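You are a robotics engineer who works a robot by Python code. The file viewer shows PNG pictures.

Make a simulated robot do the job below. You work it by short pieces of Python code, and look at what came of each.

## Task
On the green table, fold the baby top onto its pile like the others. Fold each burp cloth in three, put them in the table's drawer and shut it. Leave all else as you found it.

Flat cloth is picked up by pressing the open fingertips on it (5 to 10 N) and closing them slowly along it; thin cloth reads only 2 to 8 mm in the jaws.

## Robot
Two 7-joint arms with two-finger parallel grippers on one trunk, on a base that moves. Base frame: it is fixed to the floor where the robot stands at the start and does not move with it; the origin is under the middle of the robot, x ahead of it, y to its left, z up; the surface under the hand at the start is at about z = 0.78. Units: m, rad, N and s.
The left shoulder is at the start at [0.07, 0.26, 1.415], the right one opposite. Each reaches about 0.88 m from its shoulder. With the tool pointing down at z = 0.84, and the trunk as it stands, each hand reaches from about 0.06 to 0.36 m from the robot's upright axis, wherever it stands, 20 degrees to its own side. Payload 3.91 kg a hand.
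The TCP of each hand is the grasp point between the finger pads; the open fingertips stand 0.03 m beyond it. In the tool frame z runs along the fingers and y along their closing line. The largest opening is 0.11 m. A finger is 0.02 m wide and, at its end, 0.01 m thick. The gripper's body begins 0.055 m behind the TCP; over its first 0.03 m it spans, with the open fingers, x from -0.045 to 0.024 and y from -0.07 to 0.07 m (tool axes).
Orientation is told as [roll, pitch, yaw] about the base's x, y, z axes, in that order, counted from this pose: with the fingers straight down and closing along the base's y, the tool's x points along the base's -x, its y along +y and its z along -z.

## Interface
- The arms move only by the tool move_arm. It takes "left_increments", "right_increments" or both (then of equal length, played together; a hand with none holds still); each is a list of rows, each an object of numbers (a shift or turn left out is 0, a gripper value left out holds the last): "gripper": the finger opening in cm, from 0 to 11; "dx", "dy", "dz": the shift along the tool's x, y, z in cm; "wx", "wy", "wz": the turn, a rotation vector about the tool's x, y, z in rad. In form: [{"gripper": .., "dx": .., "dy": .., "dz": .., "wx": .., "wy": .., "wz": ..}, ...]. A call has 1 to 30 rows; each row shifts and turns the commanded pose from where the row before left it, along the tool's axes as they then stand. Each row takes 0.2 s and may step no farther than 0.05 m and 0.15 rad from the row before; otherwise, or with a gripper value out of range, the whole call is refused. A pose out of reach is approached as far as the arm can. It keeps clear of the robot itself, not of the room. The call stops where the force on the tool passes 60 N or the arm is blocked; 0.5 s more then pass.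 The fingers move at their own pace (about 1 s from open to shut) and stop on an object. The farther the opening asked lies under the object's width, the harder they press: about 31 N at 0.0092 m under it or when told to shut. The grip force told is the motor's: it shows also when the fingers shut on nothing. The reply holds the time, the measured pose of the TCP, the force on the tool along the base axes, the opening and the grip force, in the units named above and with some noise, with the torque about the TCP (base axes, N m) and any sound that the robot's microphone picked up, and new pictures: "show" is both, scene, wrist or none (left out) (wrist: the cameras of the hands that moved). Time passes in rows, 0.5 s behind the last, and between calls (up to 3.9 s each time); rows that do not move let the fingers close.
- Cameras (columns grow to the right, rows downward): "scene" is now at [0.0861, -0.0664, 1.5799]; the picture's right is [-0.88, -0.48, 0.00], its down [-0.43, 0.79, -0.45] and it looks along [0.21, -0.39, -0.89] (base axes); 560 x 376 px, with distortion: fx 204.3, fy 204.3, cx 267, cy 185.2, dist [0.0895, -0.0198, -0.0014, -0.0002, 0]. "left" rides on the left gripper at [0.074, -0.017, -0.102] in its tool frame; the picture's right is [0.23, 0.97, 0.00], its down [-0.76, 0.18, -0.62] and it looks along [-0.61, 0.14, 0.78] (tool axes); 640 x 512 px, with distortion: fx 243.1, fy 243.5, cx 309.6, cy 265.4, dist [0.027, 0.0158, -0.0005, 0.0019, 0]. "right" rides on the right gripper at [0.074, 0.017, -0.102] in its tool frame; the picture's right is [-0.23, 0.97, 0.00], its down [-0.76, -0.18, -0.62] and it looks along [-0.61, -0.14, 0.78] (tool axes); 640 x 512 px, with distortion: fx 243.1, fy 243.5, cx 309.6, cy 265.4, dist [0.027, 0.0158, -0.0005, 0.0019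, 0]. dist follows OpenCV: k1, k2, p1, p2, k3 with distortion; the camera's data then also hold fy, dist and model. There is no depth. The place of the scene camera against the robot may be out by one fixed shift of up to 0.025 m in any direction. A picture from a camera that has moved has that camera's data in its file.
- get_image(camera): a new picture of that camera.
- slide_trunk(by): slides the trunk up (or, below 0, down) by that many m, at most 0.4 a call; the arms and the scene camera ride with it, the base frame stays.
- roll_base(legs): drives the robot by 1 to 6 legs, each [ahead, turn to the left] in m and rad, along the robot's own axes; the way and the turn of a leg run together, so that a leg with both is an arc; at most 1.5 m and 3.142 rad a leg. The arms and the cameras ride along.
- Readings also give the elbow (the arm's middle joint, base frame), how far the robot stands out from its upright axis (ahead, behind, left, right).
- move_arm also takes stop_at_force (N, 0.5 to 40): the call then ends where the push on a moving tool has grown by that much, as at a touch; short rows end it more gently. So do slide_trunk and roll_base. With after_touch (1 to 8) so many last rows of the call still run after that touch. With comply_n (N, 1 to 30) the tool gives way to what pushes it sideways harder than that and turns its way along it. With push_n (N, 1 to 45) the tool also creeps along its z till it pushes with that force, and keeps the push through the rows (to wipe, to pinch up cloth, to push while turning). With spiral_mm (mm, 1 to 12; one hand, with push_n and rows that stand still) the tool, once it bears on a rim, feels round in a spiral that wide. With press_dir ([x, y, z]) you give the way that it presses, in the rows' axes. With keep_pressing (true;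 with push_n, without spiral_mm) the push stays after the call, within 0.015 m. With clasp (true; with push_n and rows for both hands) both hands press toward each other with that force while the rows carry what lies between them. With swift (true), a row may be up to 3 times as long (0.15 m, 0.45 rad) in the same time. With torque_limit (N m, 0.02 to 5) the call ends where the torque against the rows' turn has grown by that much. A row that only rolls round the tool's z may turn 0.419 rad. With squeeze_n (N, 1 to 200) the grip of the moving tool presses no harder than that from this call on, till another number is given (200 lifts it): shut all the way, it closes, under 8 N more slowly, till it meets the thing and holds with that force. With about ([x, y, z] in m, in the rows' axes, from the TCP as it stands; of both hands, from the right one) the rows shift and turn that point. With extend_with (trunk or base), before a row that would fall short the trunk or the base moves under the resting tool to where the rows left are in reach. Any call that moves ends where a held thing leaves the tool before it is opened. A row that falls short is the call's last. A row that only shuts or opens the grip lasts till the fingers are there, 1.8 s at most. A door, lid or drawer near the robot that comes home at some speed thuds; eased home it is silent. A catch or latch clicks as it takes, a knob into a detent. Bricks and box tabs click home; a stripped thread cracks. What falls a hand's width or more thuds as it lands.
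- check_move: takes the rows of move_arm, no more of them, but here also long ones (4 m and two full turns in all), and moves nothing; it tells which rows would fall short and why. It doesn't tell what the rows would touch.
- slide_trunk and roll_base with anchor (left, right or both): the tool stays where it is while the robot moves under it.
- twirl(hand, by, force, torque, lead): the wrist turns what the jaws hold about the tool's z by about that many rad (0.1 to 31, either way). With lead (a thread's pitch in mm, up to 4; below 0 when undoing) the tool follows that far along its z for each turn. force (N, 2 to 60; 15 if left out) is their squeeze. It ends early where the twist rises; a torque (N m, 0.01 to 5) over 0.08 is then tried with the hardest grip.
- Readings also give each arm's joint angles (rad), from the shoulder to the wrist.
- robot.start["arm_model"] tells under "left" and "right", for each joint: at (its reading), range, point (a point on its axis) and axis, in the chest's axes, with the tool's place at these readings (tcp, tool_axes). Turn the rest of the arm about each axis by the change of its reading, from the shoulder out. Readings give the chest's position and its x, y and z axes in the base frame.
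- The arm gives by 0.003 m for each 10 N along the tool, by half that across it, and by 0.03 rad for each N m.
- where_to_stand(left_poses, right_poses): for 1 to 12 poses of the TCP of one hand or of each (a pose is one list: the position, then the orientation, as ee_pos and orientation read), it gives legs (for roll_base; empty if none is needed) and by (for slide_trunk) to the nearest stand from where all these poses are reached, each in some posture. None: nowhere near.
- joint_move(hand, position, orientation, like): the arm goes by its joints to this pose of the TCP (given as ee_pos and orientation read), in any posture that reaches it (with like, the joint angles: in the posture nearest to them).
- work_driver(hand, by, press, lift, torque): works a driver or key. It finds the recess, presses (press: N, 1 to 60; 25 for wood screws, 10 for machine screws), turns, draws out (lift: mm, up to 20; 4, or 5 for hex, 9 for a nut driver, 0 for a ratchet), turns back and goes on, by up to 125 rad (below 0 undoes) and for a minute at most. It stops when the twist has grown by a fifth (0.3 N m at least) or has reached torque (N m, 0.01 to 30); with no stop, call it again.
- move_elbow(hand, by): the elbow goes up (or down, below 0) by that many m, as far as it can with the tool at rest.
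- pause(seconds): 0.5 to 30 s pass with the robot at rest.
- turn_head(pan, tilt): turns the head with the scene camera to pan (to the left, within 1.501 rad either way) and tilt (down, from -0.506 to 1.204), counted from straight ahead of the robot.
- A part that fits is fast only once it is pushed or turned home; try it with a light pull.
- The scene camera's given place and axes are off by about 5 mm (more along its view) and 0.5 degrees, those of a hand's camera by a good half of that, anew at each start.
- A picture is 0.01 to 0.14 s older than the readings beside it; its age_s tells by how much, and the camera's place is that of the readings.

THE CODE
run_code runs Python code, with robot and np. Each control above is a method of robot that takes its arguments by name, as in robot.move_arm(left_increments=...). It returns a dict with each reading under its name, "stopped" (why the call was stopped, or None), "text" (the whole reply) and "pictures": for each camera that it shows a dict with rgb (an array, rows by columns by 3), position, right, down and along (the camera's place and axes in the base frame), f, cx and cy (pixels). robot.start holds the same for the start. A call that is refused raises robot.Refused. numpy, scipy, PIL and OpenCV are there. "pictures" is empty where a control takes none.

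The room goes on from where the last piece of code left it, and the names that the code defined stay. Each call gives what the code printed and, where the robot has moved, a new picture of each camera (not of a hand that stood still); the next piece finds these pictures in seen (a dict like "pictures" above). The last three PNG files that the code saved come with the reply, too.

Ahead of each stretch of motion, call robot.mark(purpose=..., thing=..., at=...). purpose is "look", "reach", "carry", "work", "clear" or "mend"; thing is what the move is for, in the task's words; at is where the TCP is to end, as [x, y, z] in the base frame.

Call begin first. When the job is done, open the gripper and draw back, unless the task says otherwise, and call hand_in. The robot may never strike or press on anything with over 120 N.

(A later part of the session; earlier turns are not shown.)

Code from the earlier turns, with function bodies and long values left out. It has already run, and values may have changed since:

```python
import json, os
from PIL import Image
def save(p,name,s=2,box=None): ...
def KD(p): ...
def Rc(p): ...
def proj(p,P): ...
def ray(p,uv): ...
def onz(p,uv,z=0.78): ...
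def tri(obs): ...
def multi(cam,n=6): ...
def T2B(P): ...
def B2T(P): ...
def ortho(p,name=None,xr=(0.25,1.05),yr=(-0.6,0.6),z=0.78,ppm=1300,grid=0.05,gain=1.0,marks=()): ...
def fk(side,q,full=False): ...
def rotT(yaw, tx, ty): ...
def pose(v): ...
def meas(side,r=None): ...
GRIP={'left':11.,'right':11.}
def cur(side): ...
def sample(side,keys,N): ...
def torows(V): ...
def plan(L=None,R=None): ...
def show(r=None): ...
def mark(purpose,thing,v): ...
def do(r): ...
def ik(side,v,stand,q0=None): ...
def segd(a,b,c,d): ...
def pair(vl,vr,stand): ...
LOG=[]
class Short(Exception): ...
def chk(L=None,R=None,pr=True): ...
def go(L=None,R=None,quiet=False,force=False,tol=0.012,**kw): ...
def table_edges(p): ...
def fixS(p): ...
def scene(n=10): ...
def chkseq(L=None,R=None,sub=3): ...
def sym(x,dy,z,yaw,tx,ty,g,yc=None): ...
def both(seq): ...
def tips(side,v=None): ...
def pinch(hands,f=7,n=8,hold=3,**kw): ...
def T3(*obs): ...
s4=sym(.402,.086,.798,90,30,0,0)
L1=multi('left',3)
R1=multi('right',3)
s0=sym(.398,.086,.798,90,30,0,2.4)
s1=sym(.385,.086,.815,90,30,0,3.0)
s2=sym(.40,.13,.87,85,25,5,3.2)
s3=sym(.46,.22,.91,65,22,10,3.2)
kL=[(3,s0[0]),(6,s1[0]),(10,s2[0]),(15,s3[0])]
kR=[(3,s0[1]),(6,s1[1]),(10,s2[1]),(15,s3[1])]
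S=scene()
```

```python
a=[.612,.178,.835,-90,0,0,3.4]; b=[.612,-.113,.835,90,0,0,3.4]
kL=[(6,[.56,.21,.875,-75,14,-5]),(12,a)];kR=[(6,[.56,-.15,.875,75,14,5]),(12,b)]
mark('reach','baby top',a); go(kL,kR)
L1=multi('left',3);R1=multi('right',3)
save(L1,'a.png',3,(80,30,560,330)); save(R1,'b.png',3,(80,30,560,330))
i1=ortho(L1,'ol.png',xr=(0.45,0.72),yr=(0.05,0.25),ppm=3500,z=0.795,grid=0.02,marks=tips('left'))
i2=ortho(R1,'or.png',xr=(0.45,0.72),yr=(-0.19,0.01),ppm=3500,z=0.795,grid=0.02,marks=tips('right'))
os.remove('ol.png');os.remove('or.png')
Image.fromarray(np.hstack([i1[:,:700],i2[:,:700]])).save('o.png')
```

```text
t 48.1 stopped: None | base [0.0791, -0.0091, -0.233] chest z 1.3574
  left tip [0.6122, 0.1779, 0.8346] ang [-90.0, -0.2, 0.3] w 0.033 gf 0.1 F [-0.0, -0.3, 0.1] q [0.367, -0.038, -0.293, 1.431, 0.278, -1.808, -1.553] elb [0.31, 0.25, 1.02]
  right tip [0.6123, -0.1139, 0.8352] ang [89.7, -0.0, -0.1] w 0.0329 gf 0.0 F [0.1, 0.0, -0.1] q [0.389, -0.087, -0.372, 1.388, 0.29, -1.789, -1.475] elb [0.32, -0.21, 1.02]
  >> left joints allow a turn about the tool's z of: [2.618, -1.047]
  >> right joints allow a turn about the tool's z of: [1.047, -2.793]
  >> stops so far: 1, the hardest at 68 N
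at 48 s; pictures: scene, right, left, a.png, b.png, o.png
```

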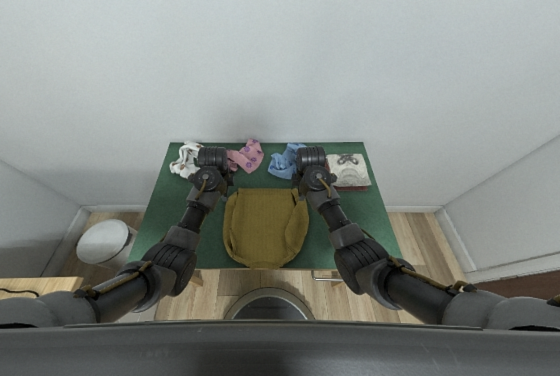

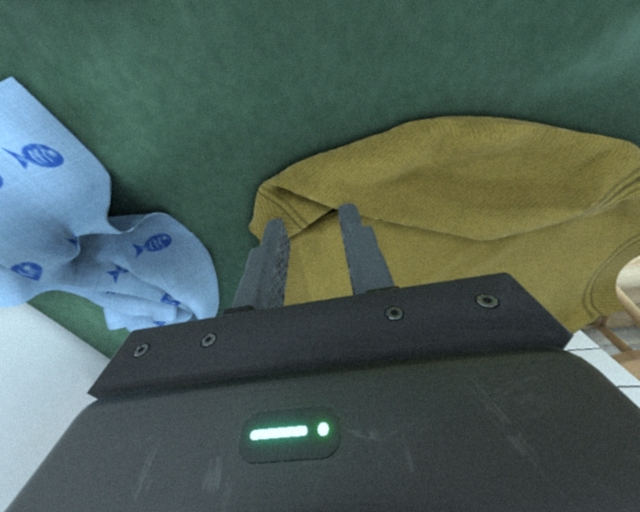

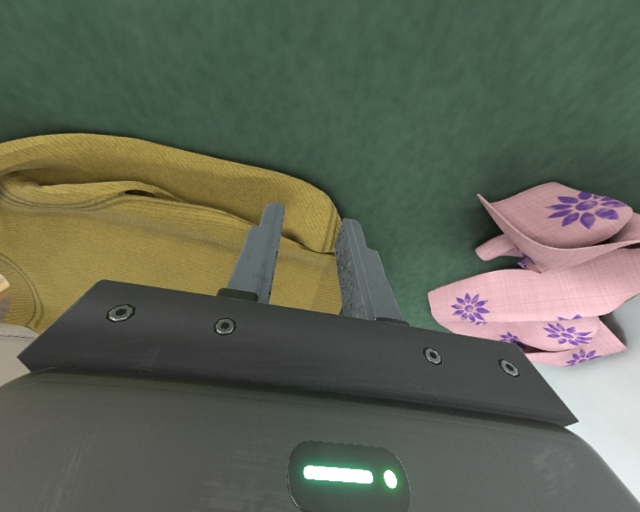

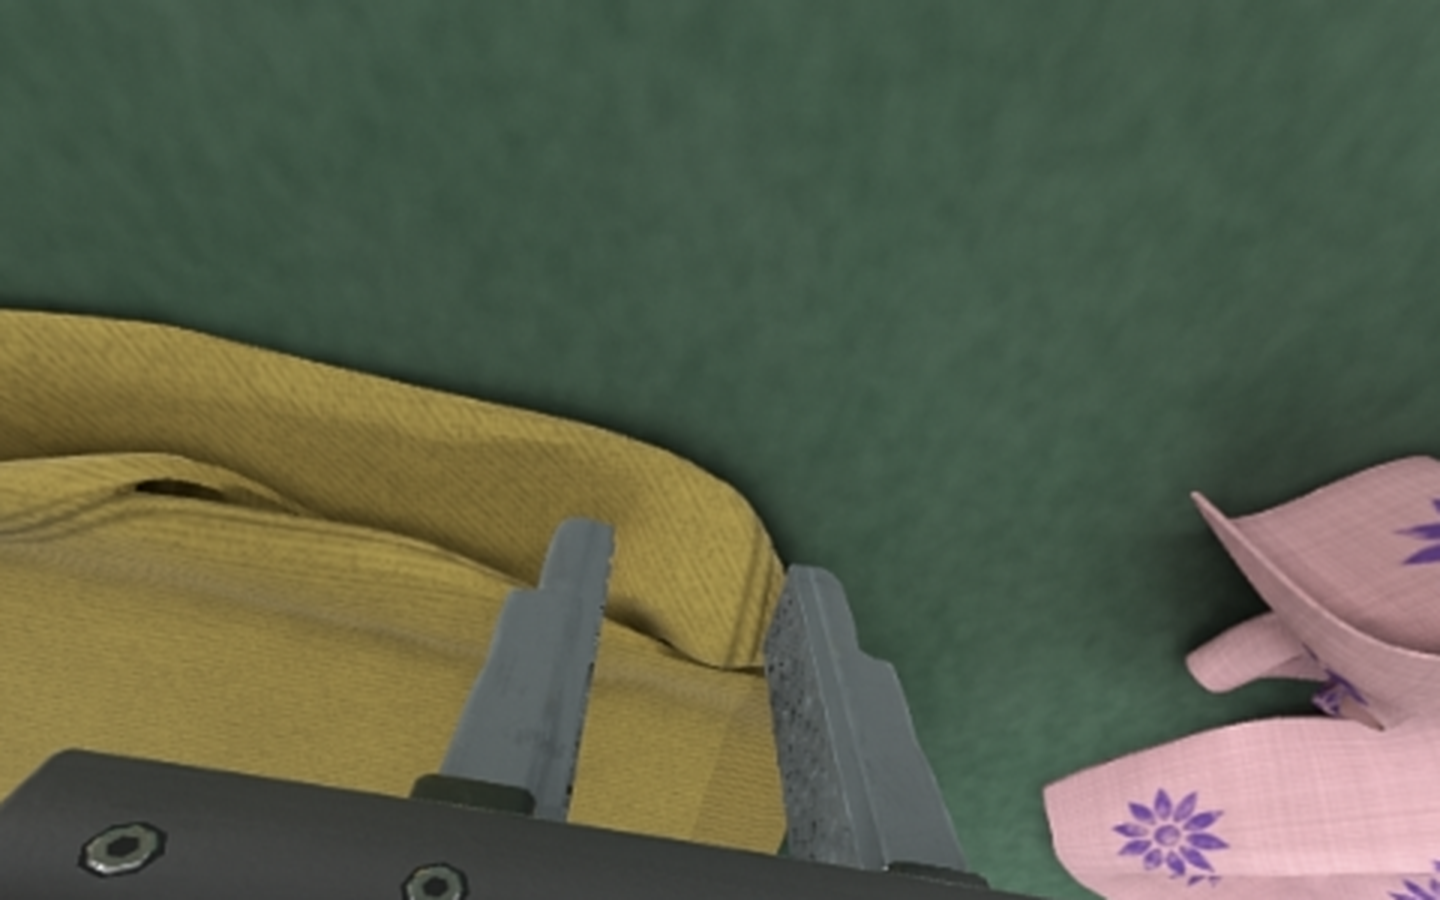

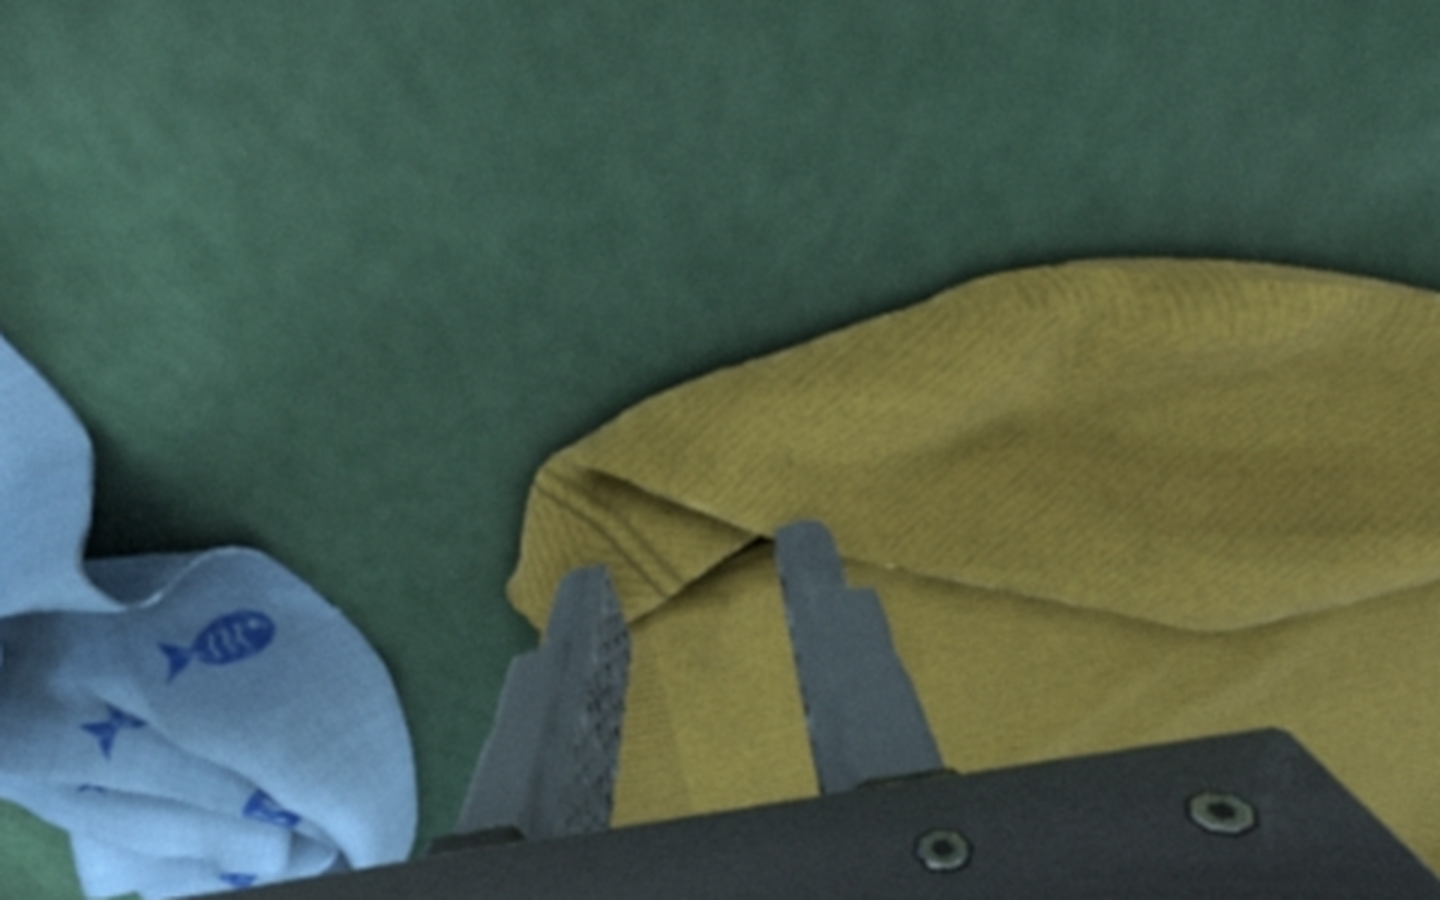

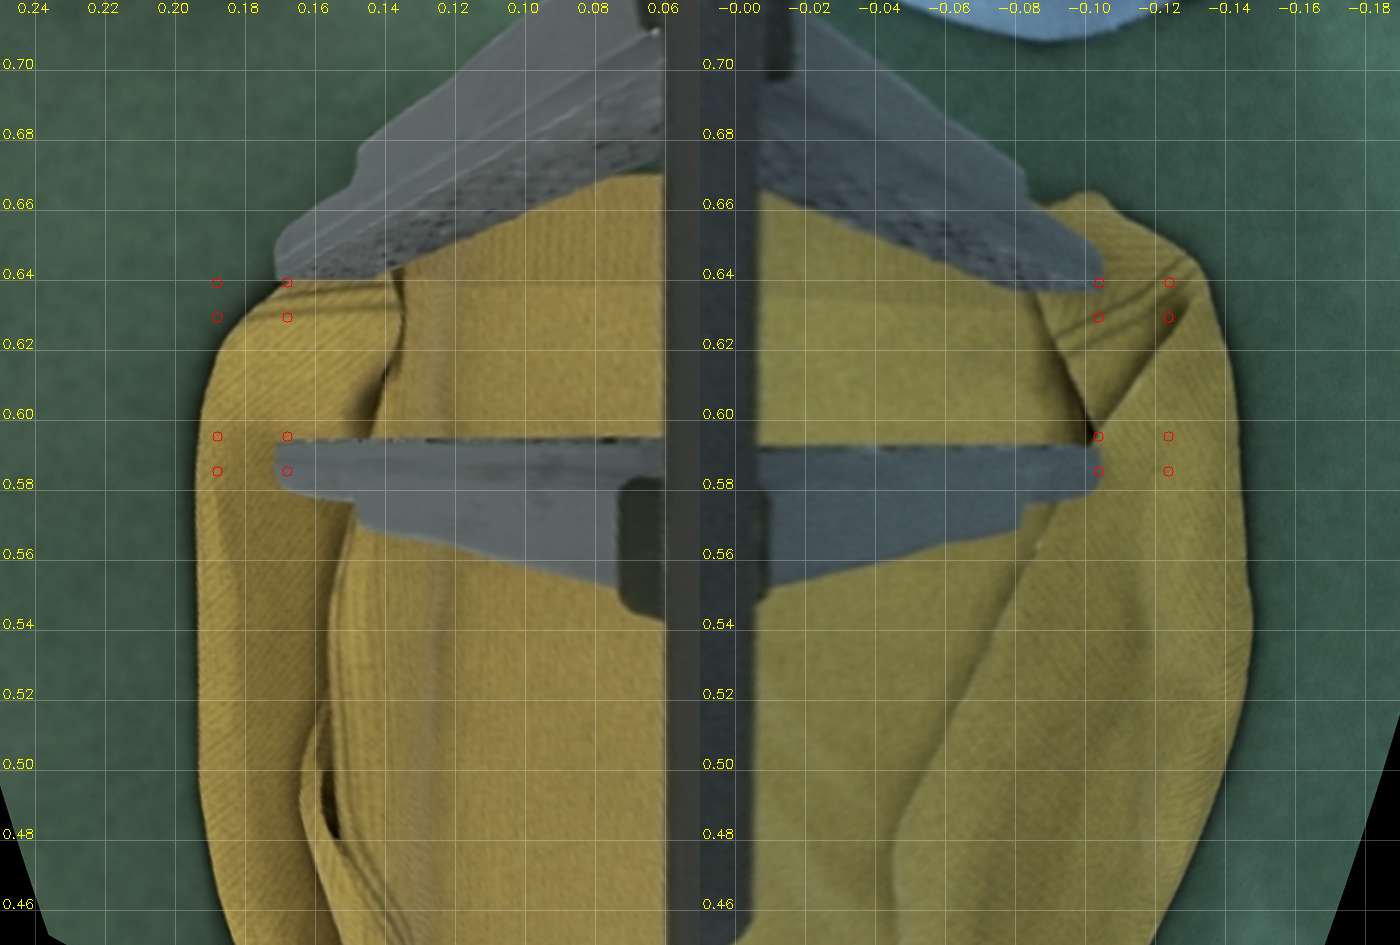

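```python
a=[.622,.166,.785,-90,0,0,3.0]; b=[.641,-.110,.786,118,0,0,2.4]
kL=[(5,[.622,.166,.808,-90,0,0,3.0]),(9,a)];kR=[(5,[.641,-.110,.808,117,0,0,2.4]),(9,b)]
mark('reach','baby top',a); go(kL,kR)
mark('work','baby top',a); pinch(['left','right'],n=6,hold=2)
```

```text
t 50.9 stopped: None | base [0.0791, -0.0092, -0.233] chest z 1.3574
  left tip [0.6226, 0.1666, 0.785] ang [-90.0, 0.3, -0.2] w 0.03 gf 0.0 F [0.1, -0.2, 0.2] q [0.379, -0.089, -0.246, 1.236, 0.251, -1.62, -1.56] elb [0.32, 0.23, 1.02]
  right tip [0.6412, -0.11, 0.786] ang [118.1, -0.1, -0.2] w 0.0219 gf 0.4 F [-0.1, -0.0, 0.2] q [0.461, -0.127, -0.26, 1.1, 0.03, -1.578, -1.803] elb [0.34, -0.19, 1.03]
  >> left joints allow a turn about the tool's z of: [4.189, -1.92]
  >> right joints allow a turn about the tool's z of: [1.396, -3.84]
  >> stops so far: 1, the hardest at 68 N
t 58.9 stopped: None | base [0.0791, -0.0091, -0.233] chest z 1.3574
  left tip [0.6223, 0.166, 0.7826] ang [-90.0, 0.5, -0.3] w 0.006 gf 5.3 F [-0.5, -0.1, 7.9] q [0.38, -0.093, -0.239, 1.223, 0.243, -1.607, -1.557] elb [0.32, 0.23, 1.02]
  right tip [0.6422, -0.1093, 0.7832] ang [118.1, 0.4, 0.0] w 0.0 gf 24.6 F [0.7, 0.5, 7.1] q [0.463, -0.129, -0.255, 1.086, 0.024, -1.557, -1.801] elb [0.34, -0.19, 1.04]
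  >> left joints allow a turn about the tool's z of: [4.189, -1.92]
  >> right joints allow a turn about the tool's z of: [1.396, -3.84]
  >> stops so far: 1, the hardest at 68 N
at 59 s; pictures: scene, right, left
```

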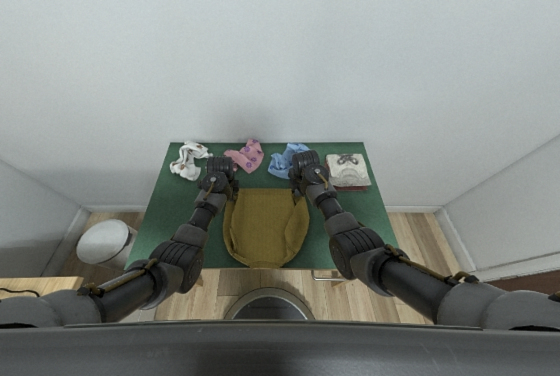

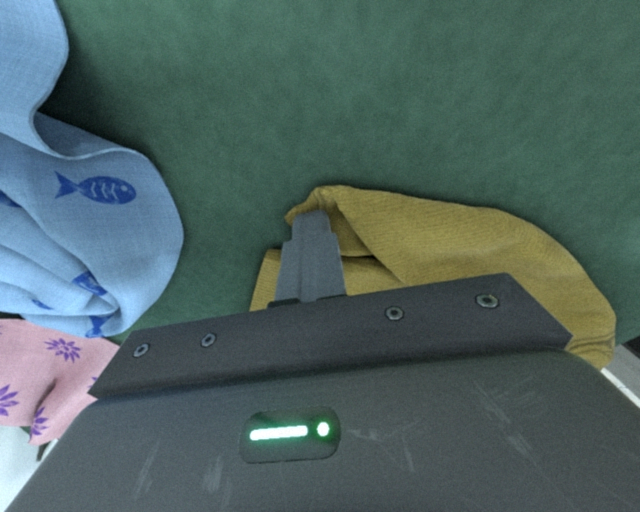

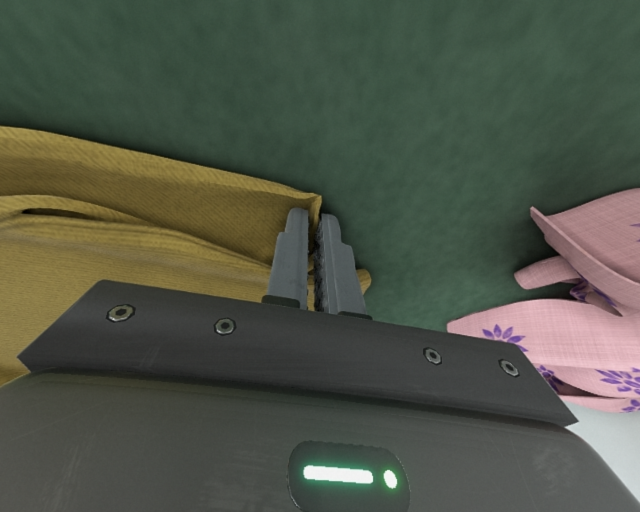

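```python
R1=multi('right',3); save(R1,'b.png',5,(230,150,450,330))
b=[.641,-.112,.81,118,0,0,3.6]
mark('mend','baby top',b); go(None,[(2,[.642,-.11,.797,118,0,0,0]),(6,b)])
R1=multi('right',3); L1=multi('left',3)
ortho(R1,'or.png',xr=(0.52,0.72),yr=(-0.19,0.01),ppm=4500,z=0.788,grid=0.02,marks=tips('right'))
save(L1,'a.png',5,(200,150,420,330))
```

```text
t 60.6 stopped: None | base [0.0791, -0.0091, -0.233] chest z 1.3574
  left tip [0.6224, 0.1658, 0.7826] ang [-90.0, 0.4, -0.3] w 0.006 gf 5.6 F [-1.4, 0.7, 8.4] q [0.38, -0.093, -0.239, 1.225, 0.243, -1.609, -1.557] elb [0.32, 0.23, 1.02]
  right tip [0.64, -0.1119, 0.8066] ang [118.0, -0.2, 0.1] w 0.0357 gf 0.0 F [-0.1, -0.1, -0.2] q [0.454, -0.126, -0.248, 1.175, 0.016, -1.648, -1.799] elb [0.34, -0.2, 1.03]
  >> right joints allow a turn about the tool's z of: [2.094, -3.84]
  >> stops so far: 1, the hardest at 68 N
at 61 s; pictures: scene, right, b.png, or.png, a.png
```

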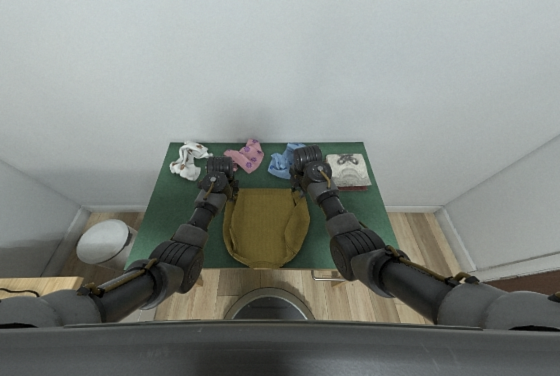

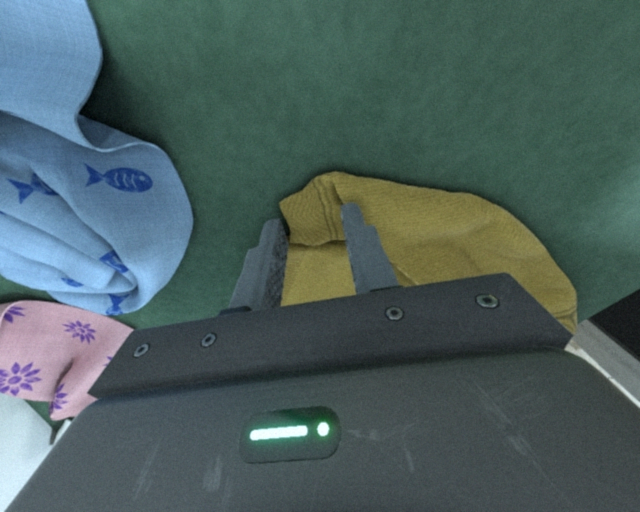

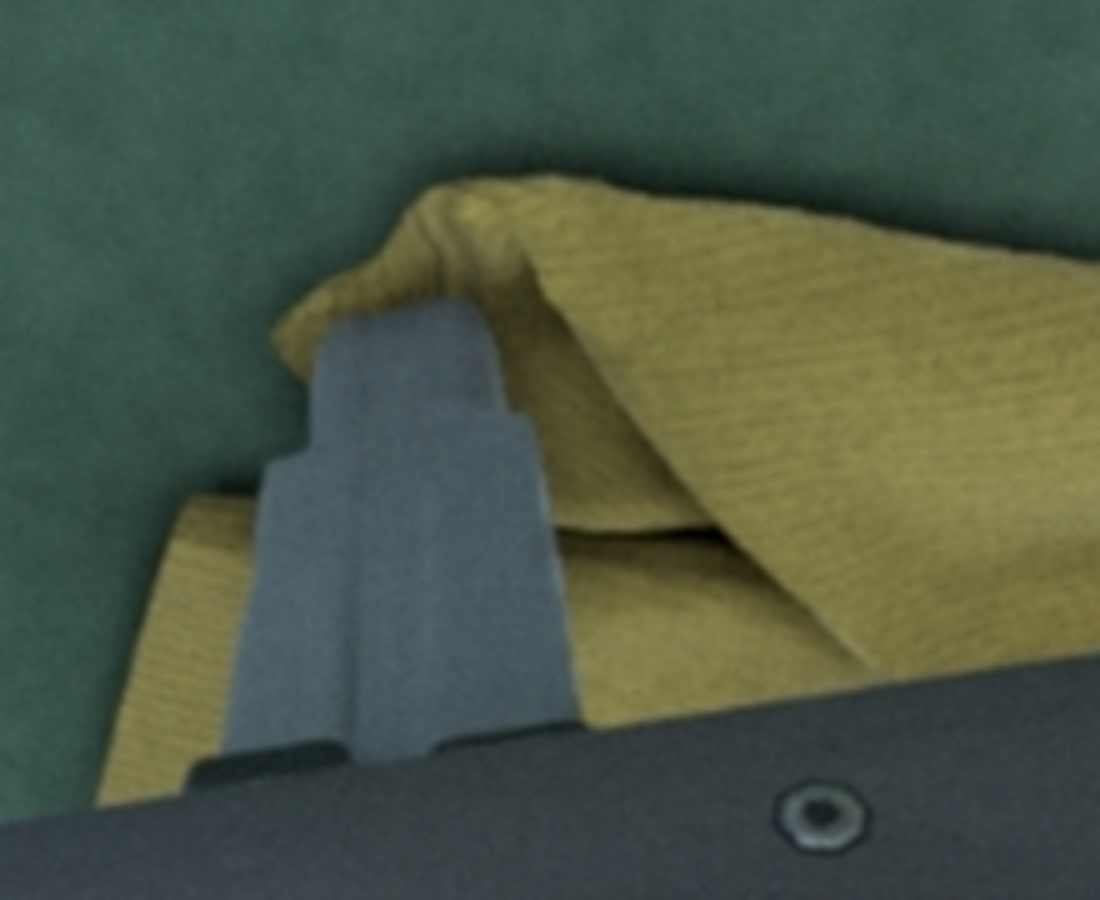

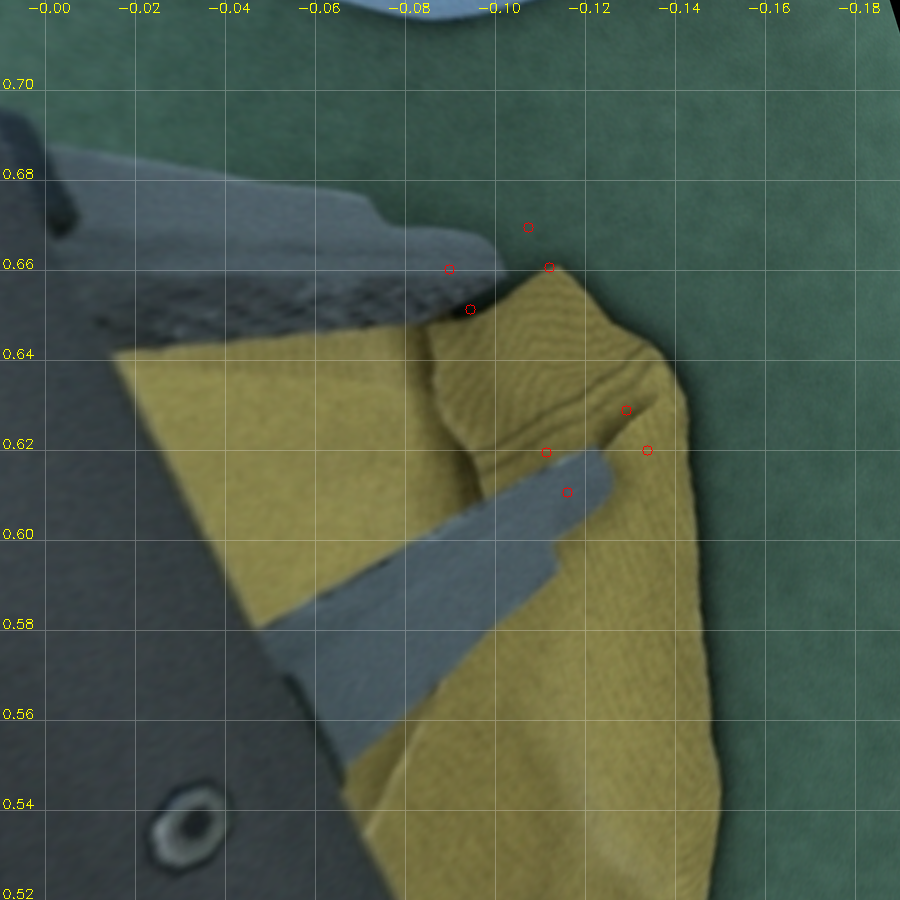

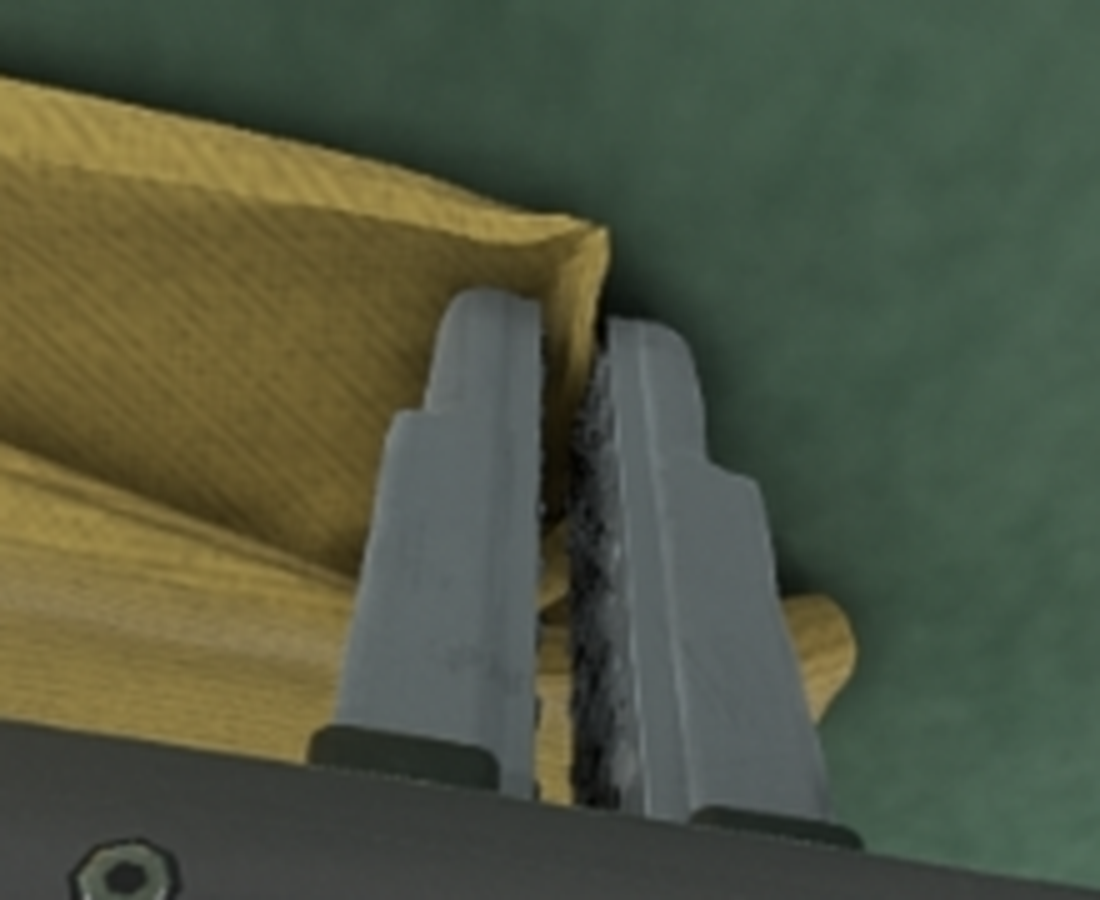

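```python
def pinch(hands,f=7,step=0.4,hold=2,also=(),**kw):
    n=int(np.ceil((max(GRIP[s] for s in hands)-1.35)/step)); out={}
    for s in hands:
        g=GRIP[s]; out[s+'_increments']=[dict(gripper=g)]*hold+[dict(gripper=round(g+(1.35-g)*(i+1)/n,2)) for i in range(n)]+[dict(gripper=0)]*2
    r=robot.move_arm(**out,push_n=f,**kw); LOG.append(r['text'])
    for s in hands: GRIP[s]=0.
    return do(r)
b=[.635,-.112,.785,118,0,0,3.3]
go(None,[(4,b)],quiet=True); GRIP['right']=3.3
mark('work','baby top',b)
r=robot.move_arm(right_increments=[dict(gripper=g) for g in (3.6,3.6,3.1,2.65,2.2,1.8,1.35,0,0)],left_increments=[dict(gripper=0)]*9,push_n=7); GRIP['right']=0.; do(r)
R1=multi('right',3); save(R1,'b.png',5,(230,150,450,330))
```

```text
t 69.0 stopped: None | base [0.0791, -0.0091, -0.233] chest z 1.3574
  left tip [0.6223, 0.1659, 0.7827] ang [-90.0, 0.5, -0.3] w 0.006 gf 4.9 F [-0.5, 0.4, 6.0] q [0.379, -0.091, -0.239, 1.225, 0.239, -1.607, -1.553] elb [0.32, 0.23, 1.02]
  right tip [0.6349, -0.1122, 0.7837] ang [117.9, -0.2, 0.0] w 0.0052 gf 6.9 F [-0.9, -0.5, 7.3] q [0.445, -0.122, -0.251, 1.117, 0.005, -1.581, -1.785] elb [0.34, -0.2, 1.03]
  >> left joints allow a turn about the tool's z of: [4.189, -1.92]
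  >> right joints allow a turn about the tool's z of: [1.396, -3.84]
  >> stops so far: 1, the hardest at 68 N
at 69 s; pictures: scene, right, b.png
```

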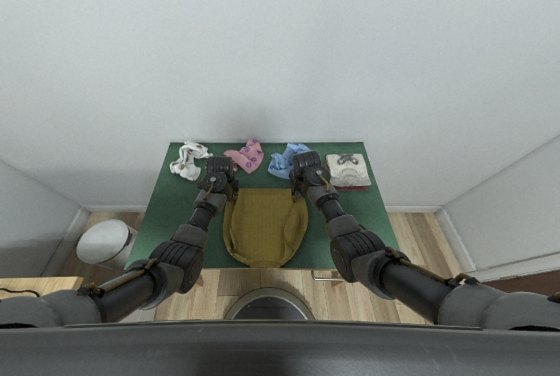

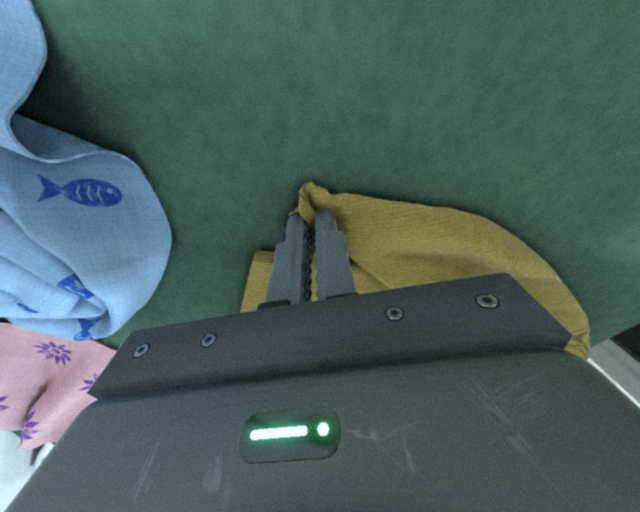

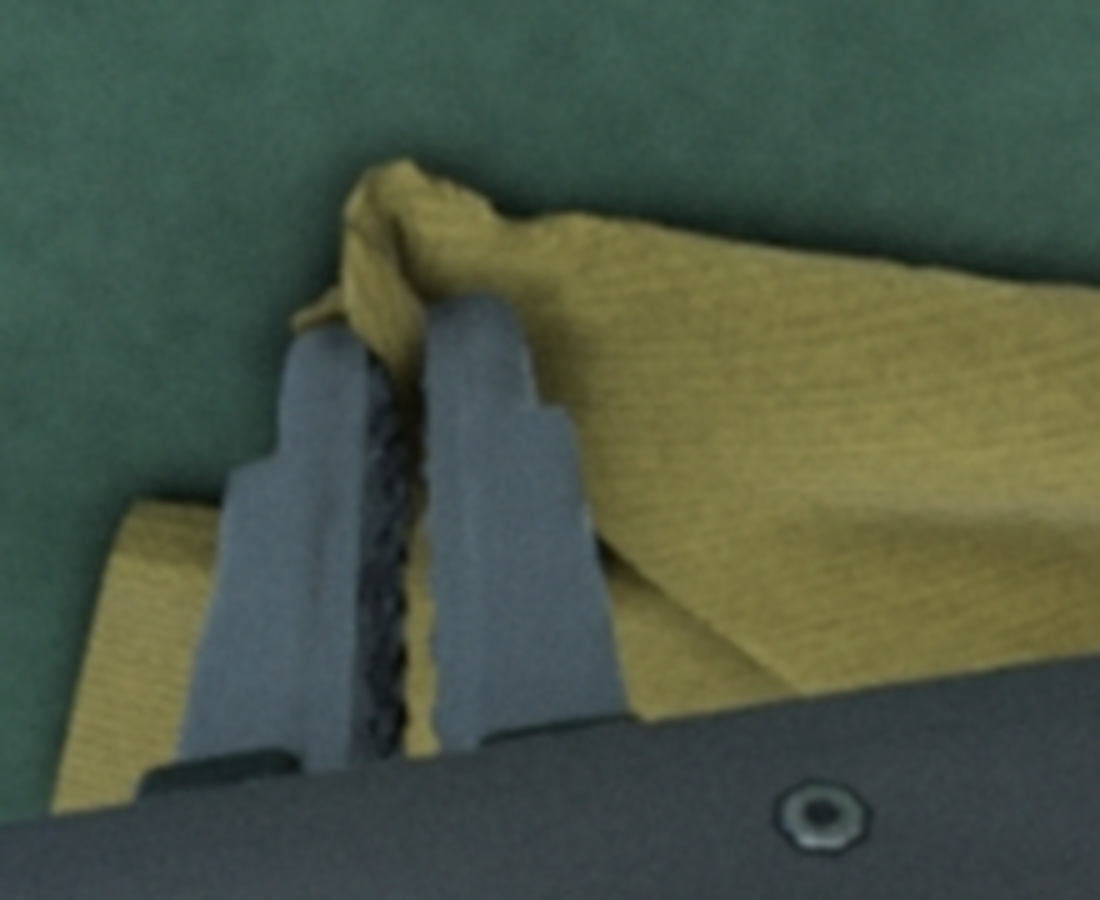

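```python
a=[.612,.205,.815,-80,5,0,0]; b=[.615,-.14,.85,85,10,0,0]
mark('work','baby top',a); go([(6,a)],[(6,b)])
L1=multi('left',3);R1=multi('right',3)
save(L1,'a.png',3,(80,80,560,330)); save(R1,'b.png',3,(160,80,640,330))
```

```text
t 70.7 stopped: None | base [0.0791, -0.0091, -0.233] chest z 1.3574
  left tip [0.6125, 0.2054, 0.8121] ang [-80.0, 4.5, 0.3] w 0.0055 gf 3.2 F [-0.1, -0.1, -0.1] q [0.302, -0.016, -0.246, 1.456, 0.312, -1.682, -1.461] elb [0.29, 0.26, 1.0]
  right tip [0.6152, -0.14, 0.8458] ang [85.3, 9.9, -0.4] w 0.0047 gf 5.8 F [0.1, 0.2, -0.4] q [0.3, -0.009, -0.389, 1.573, 0.269, -1.702, -1.368] elb [0.29, -0.24, 1.0]
  >> left joints allow a turn about the tool's z of: [2.967, -5.411]
  >> right joints allow a turn about the tool's z of: [5.236, -2.793]
  >> stops so far: 1, the hardest at 68 N
at 71 s; pictures: scene, right, left, a.png, b.png
```

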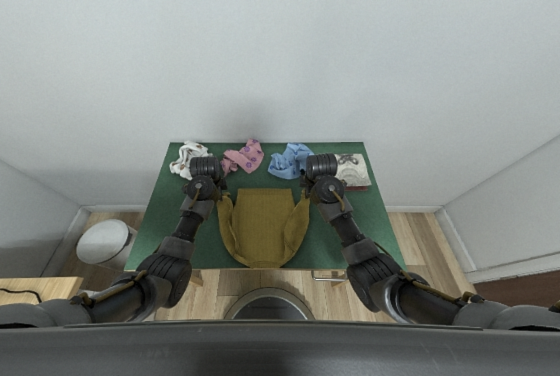

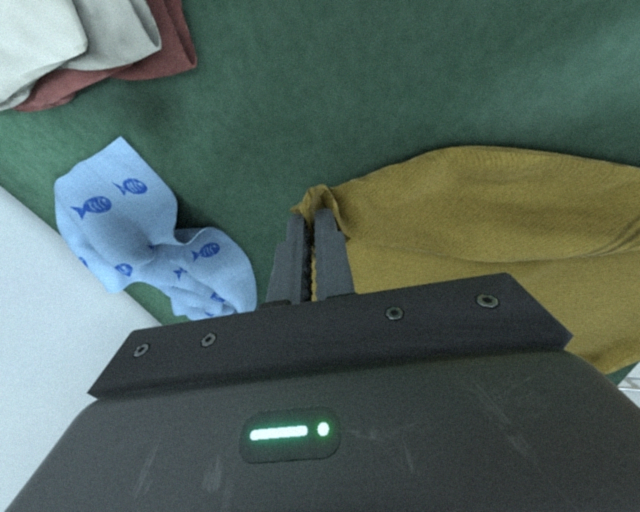

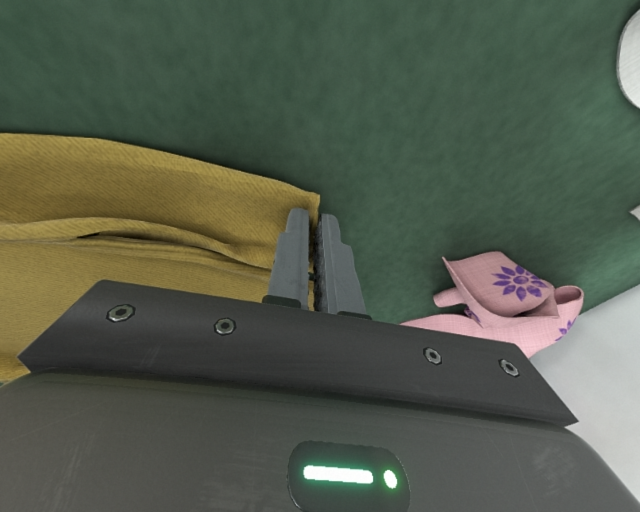

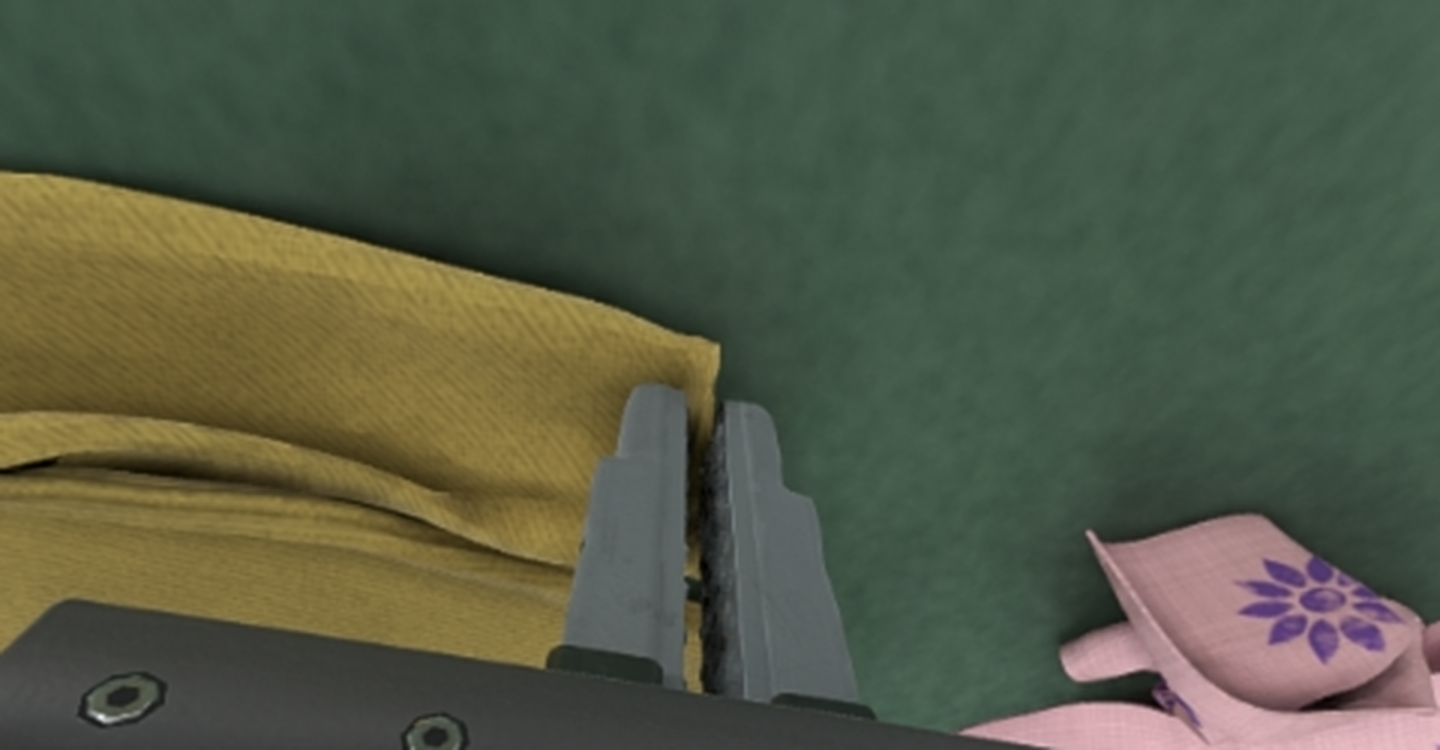

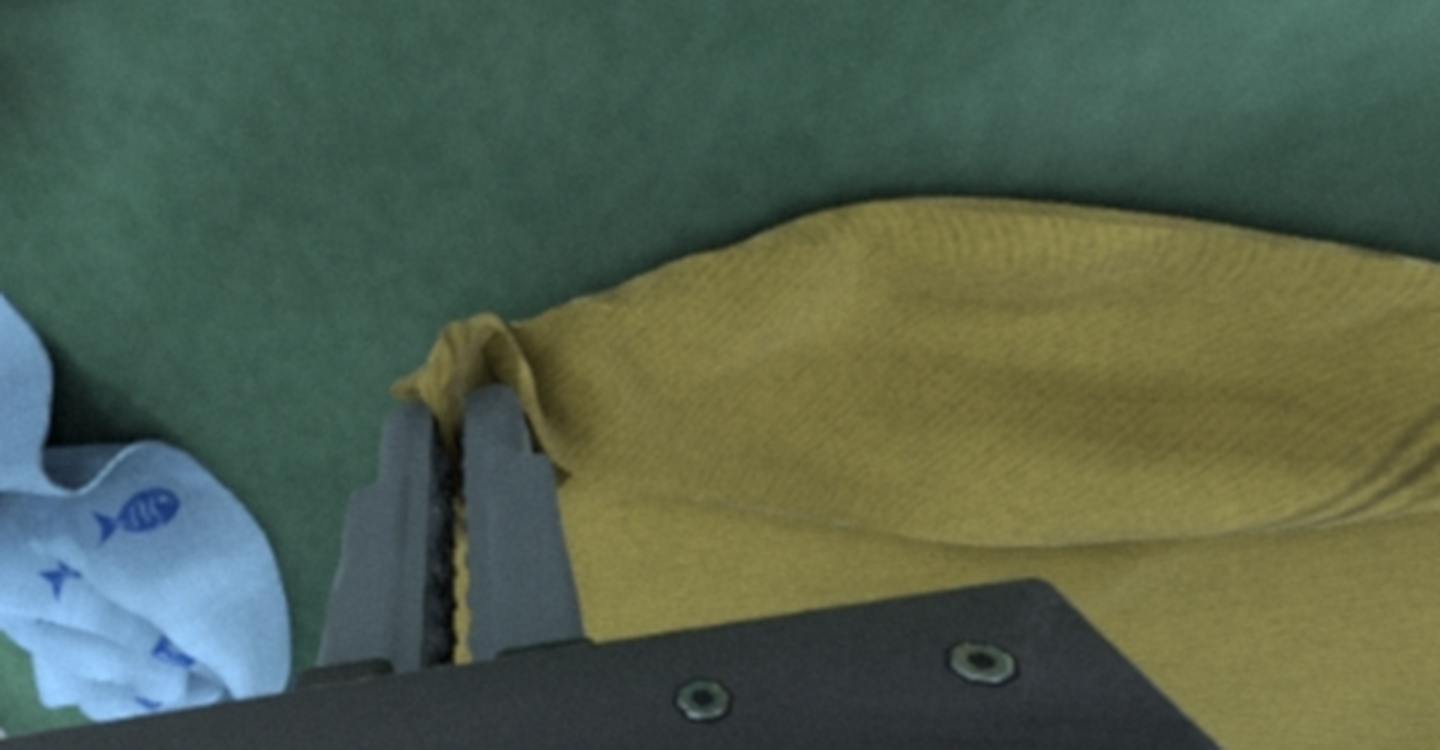

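```python
a=[.555,.302,.797,-42,5,0,0]; b=[.565,-.225,.875,-15,22,0,0]
kL=[(7,[.585,.262,.815,-60,5,0,0]),(16,a)];kR=[(16,b)]
mark('work','baby top',a); go(kL,kR)
L1=multi('left',3);R1=multi('right',3)
save(R1,'b.png',3,(160,0,640,330))
S=scene(); ortho(S,'o.png',xr=(0.3,0.8),yr=(-0.35,0.42),ppm=2000,gain=1.3,z=0.785)
```

```text
TOO FAST right 0.99 0.165
Traceback (most recent call last):
  File "code23", line 3, in <module>
    mark('work','baby top',a); go(kL,kR)
                               ~~^^^^^^^
  File "code9", line 12, in go
    r=robot.move_arm(**out,**kw); ST['r']=r; LOG.append(r['text']); bad=False
Refused: row 7 steps farther than a row can; nothing moved
at 71 s; pictures: scene
```

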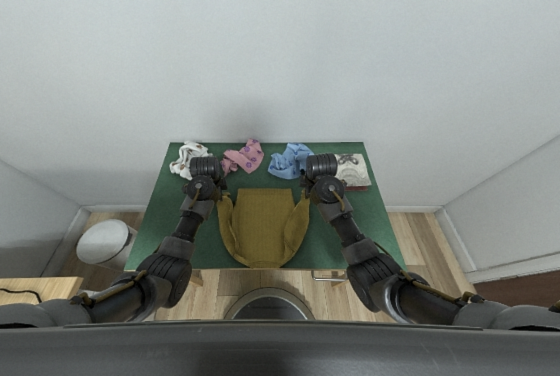

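```python
def plan(L=None,R=None):
    N0=max(k[-1][0] for k in (L,R) if k); N=int(N0)
    while True:
        out={};Vs={};ok=True
        for s,k in (('left',L),('right',R)):
            if k:
                Vs[s]=sample(s,[(t*N/N0,v) for t,v in k],N); out[s+'_increments']=rw=torows(Vs[s])
                a=max(np.linalg.norm([x['dx'],x['dy'],x['dz']]) for x in rw); b=max(np.linalg.norm([x['wx'],x['wy'],x['wz']]) for x in rw)
                if a>4.95 or b>0.149: ok=False
        if ok: break
        N+=1
    if N>30: print('needs',N,'rows')
    return out,Vs
mark('work','baby top',a); go(kL,kR)
L1=multi('left',3);R1=multi('right',3)
save(R1,'b.png',3,(160,0,640,330))
S=scene(); ortho(S,'o.png',xr=(0.3,0.8),yr=(-0.35,0.42),ppm=2000,gain=1.3,z=0.785)
```

```text
t 74.6 stopped: None | base [0.0791, -0.0091, -0.233] chest z 1.3573
  left tip [0.5552, 0.3022, 0.7964] ang [-42.1, 5.0, 0.0] w 0.0039 gf 31.0 F [-0.1, -0.3, 0.0] q [0.14, 0.056, -0.086, 1.625, 0.532, -1.688, -1.18] elb [0.23, 0.29, 0.99]
  right tip [0.5648, -0.2241, 0.8751] ang [-15.1, 22.3, 0.2] w 0.0045 gf 5.0 F [0.0, 0.3, -0.3] q [0.134, 0.22, -0.531, 1.944, 0.981, -1.641, -0.148] elb [0.23, -0.32, 0.99]
  >> left joints allow a turn about the tool's z of: [3.142, -4.712]
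  >> right joints allow a turn about the tool's z of: [3.316, -3.84]
  >> stops so far: 1, the hardest at 68 N
at 75 s; pictures: scene, right, left, b.png, o.png
```

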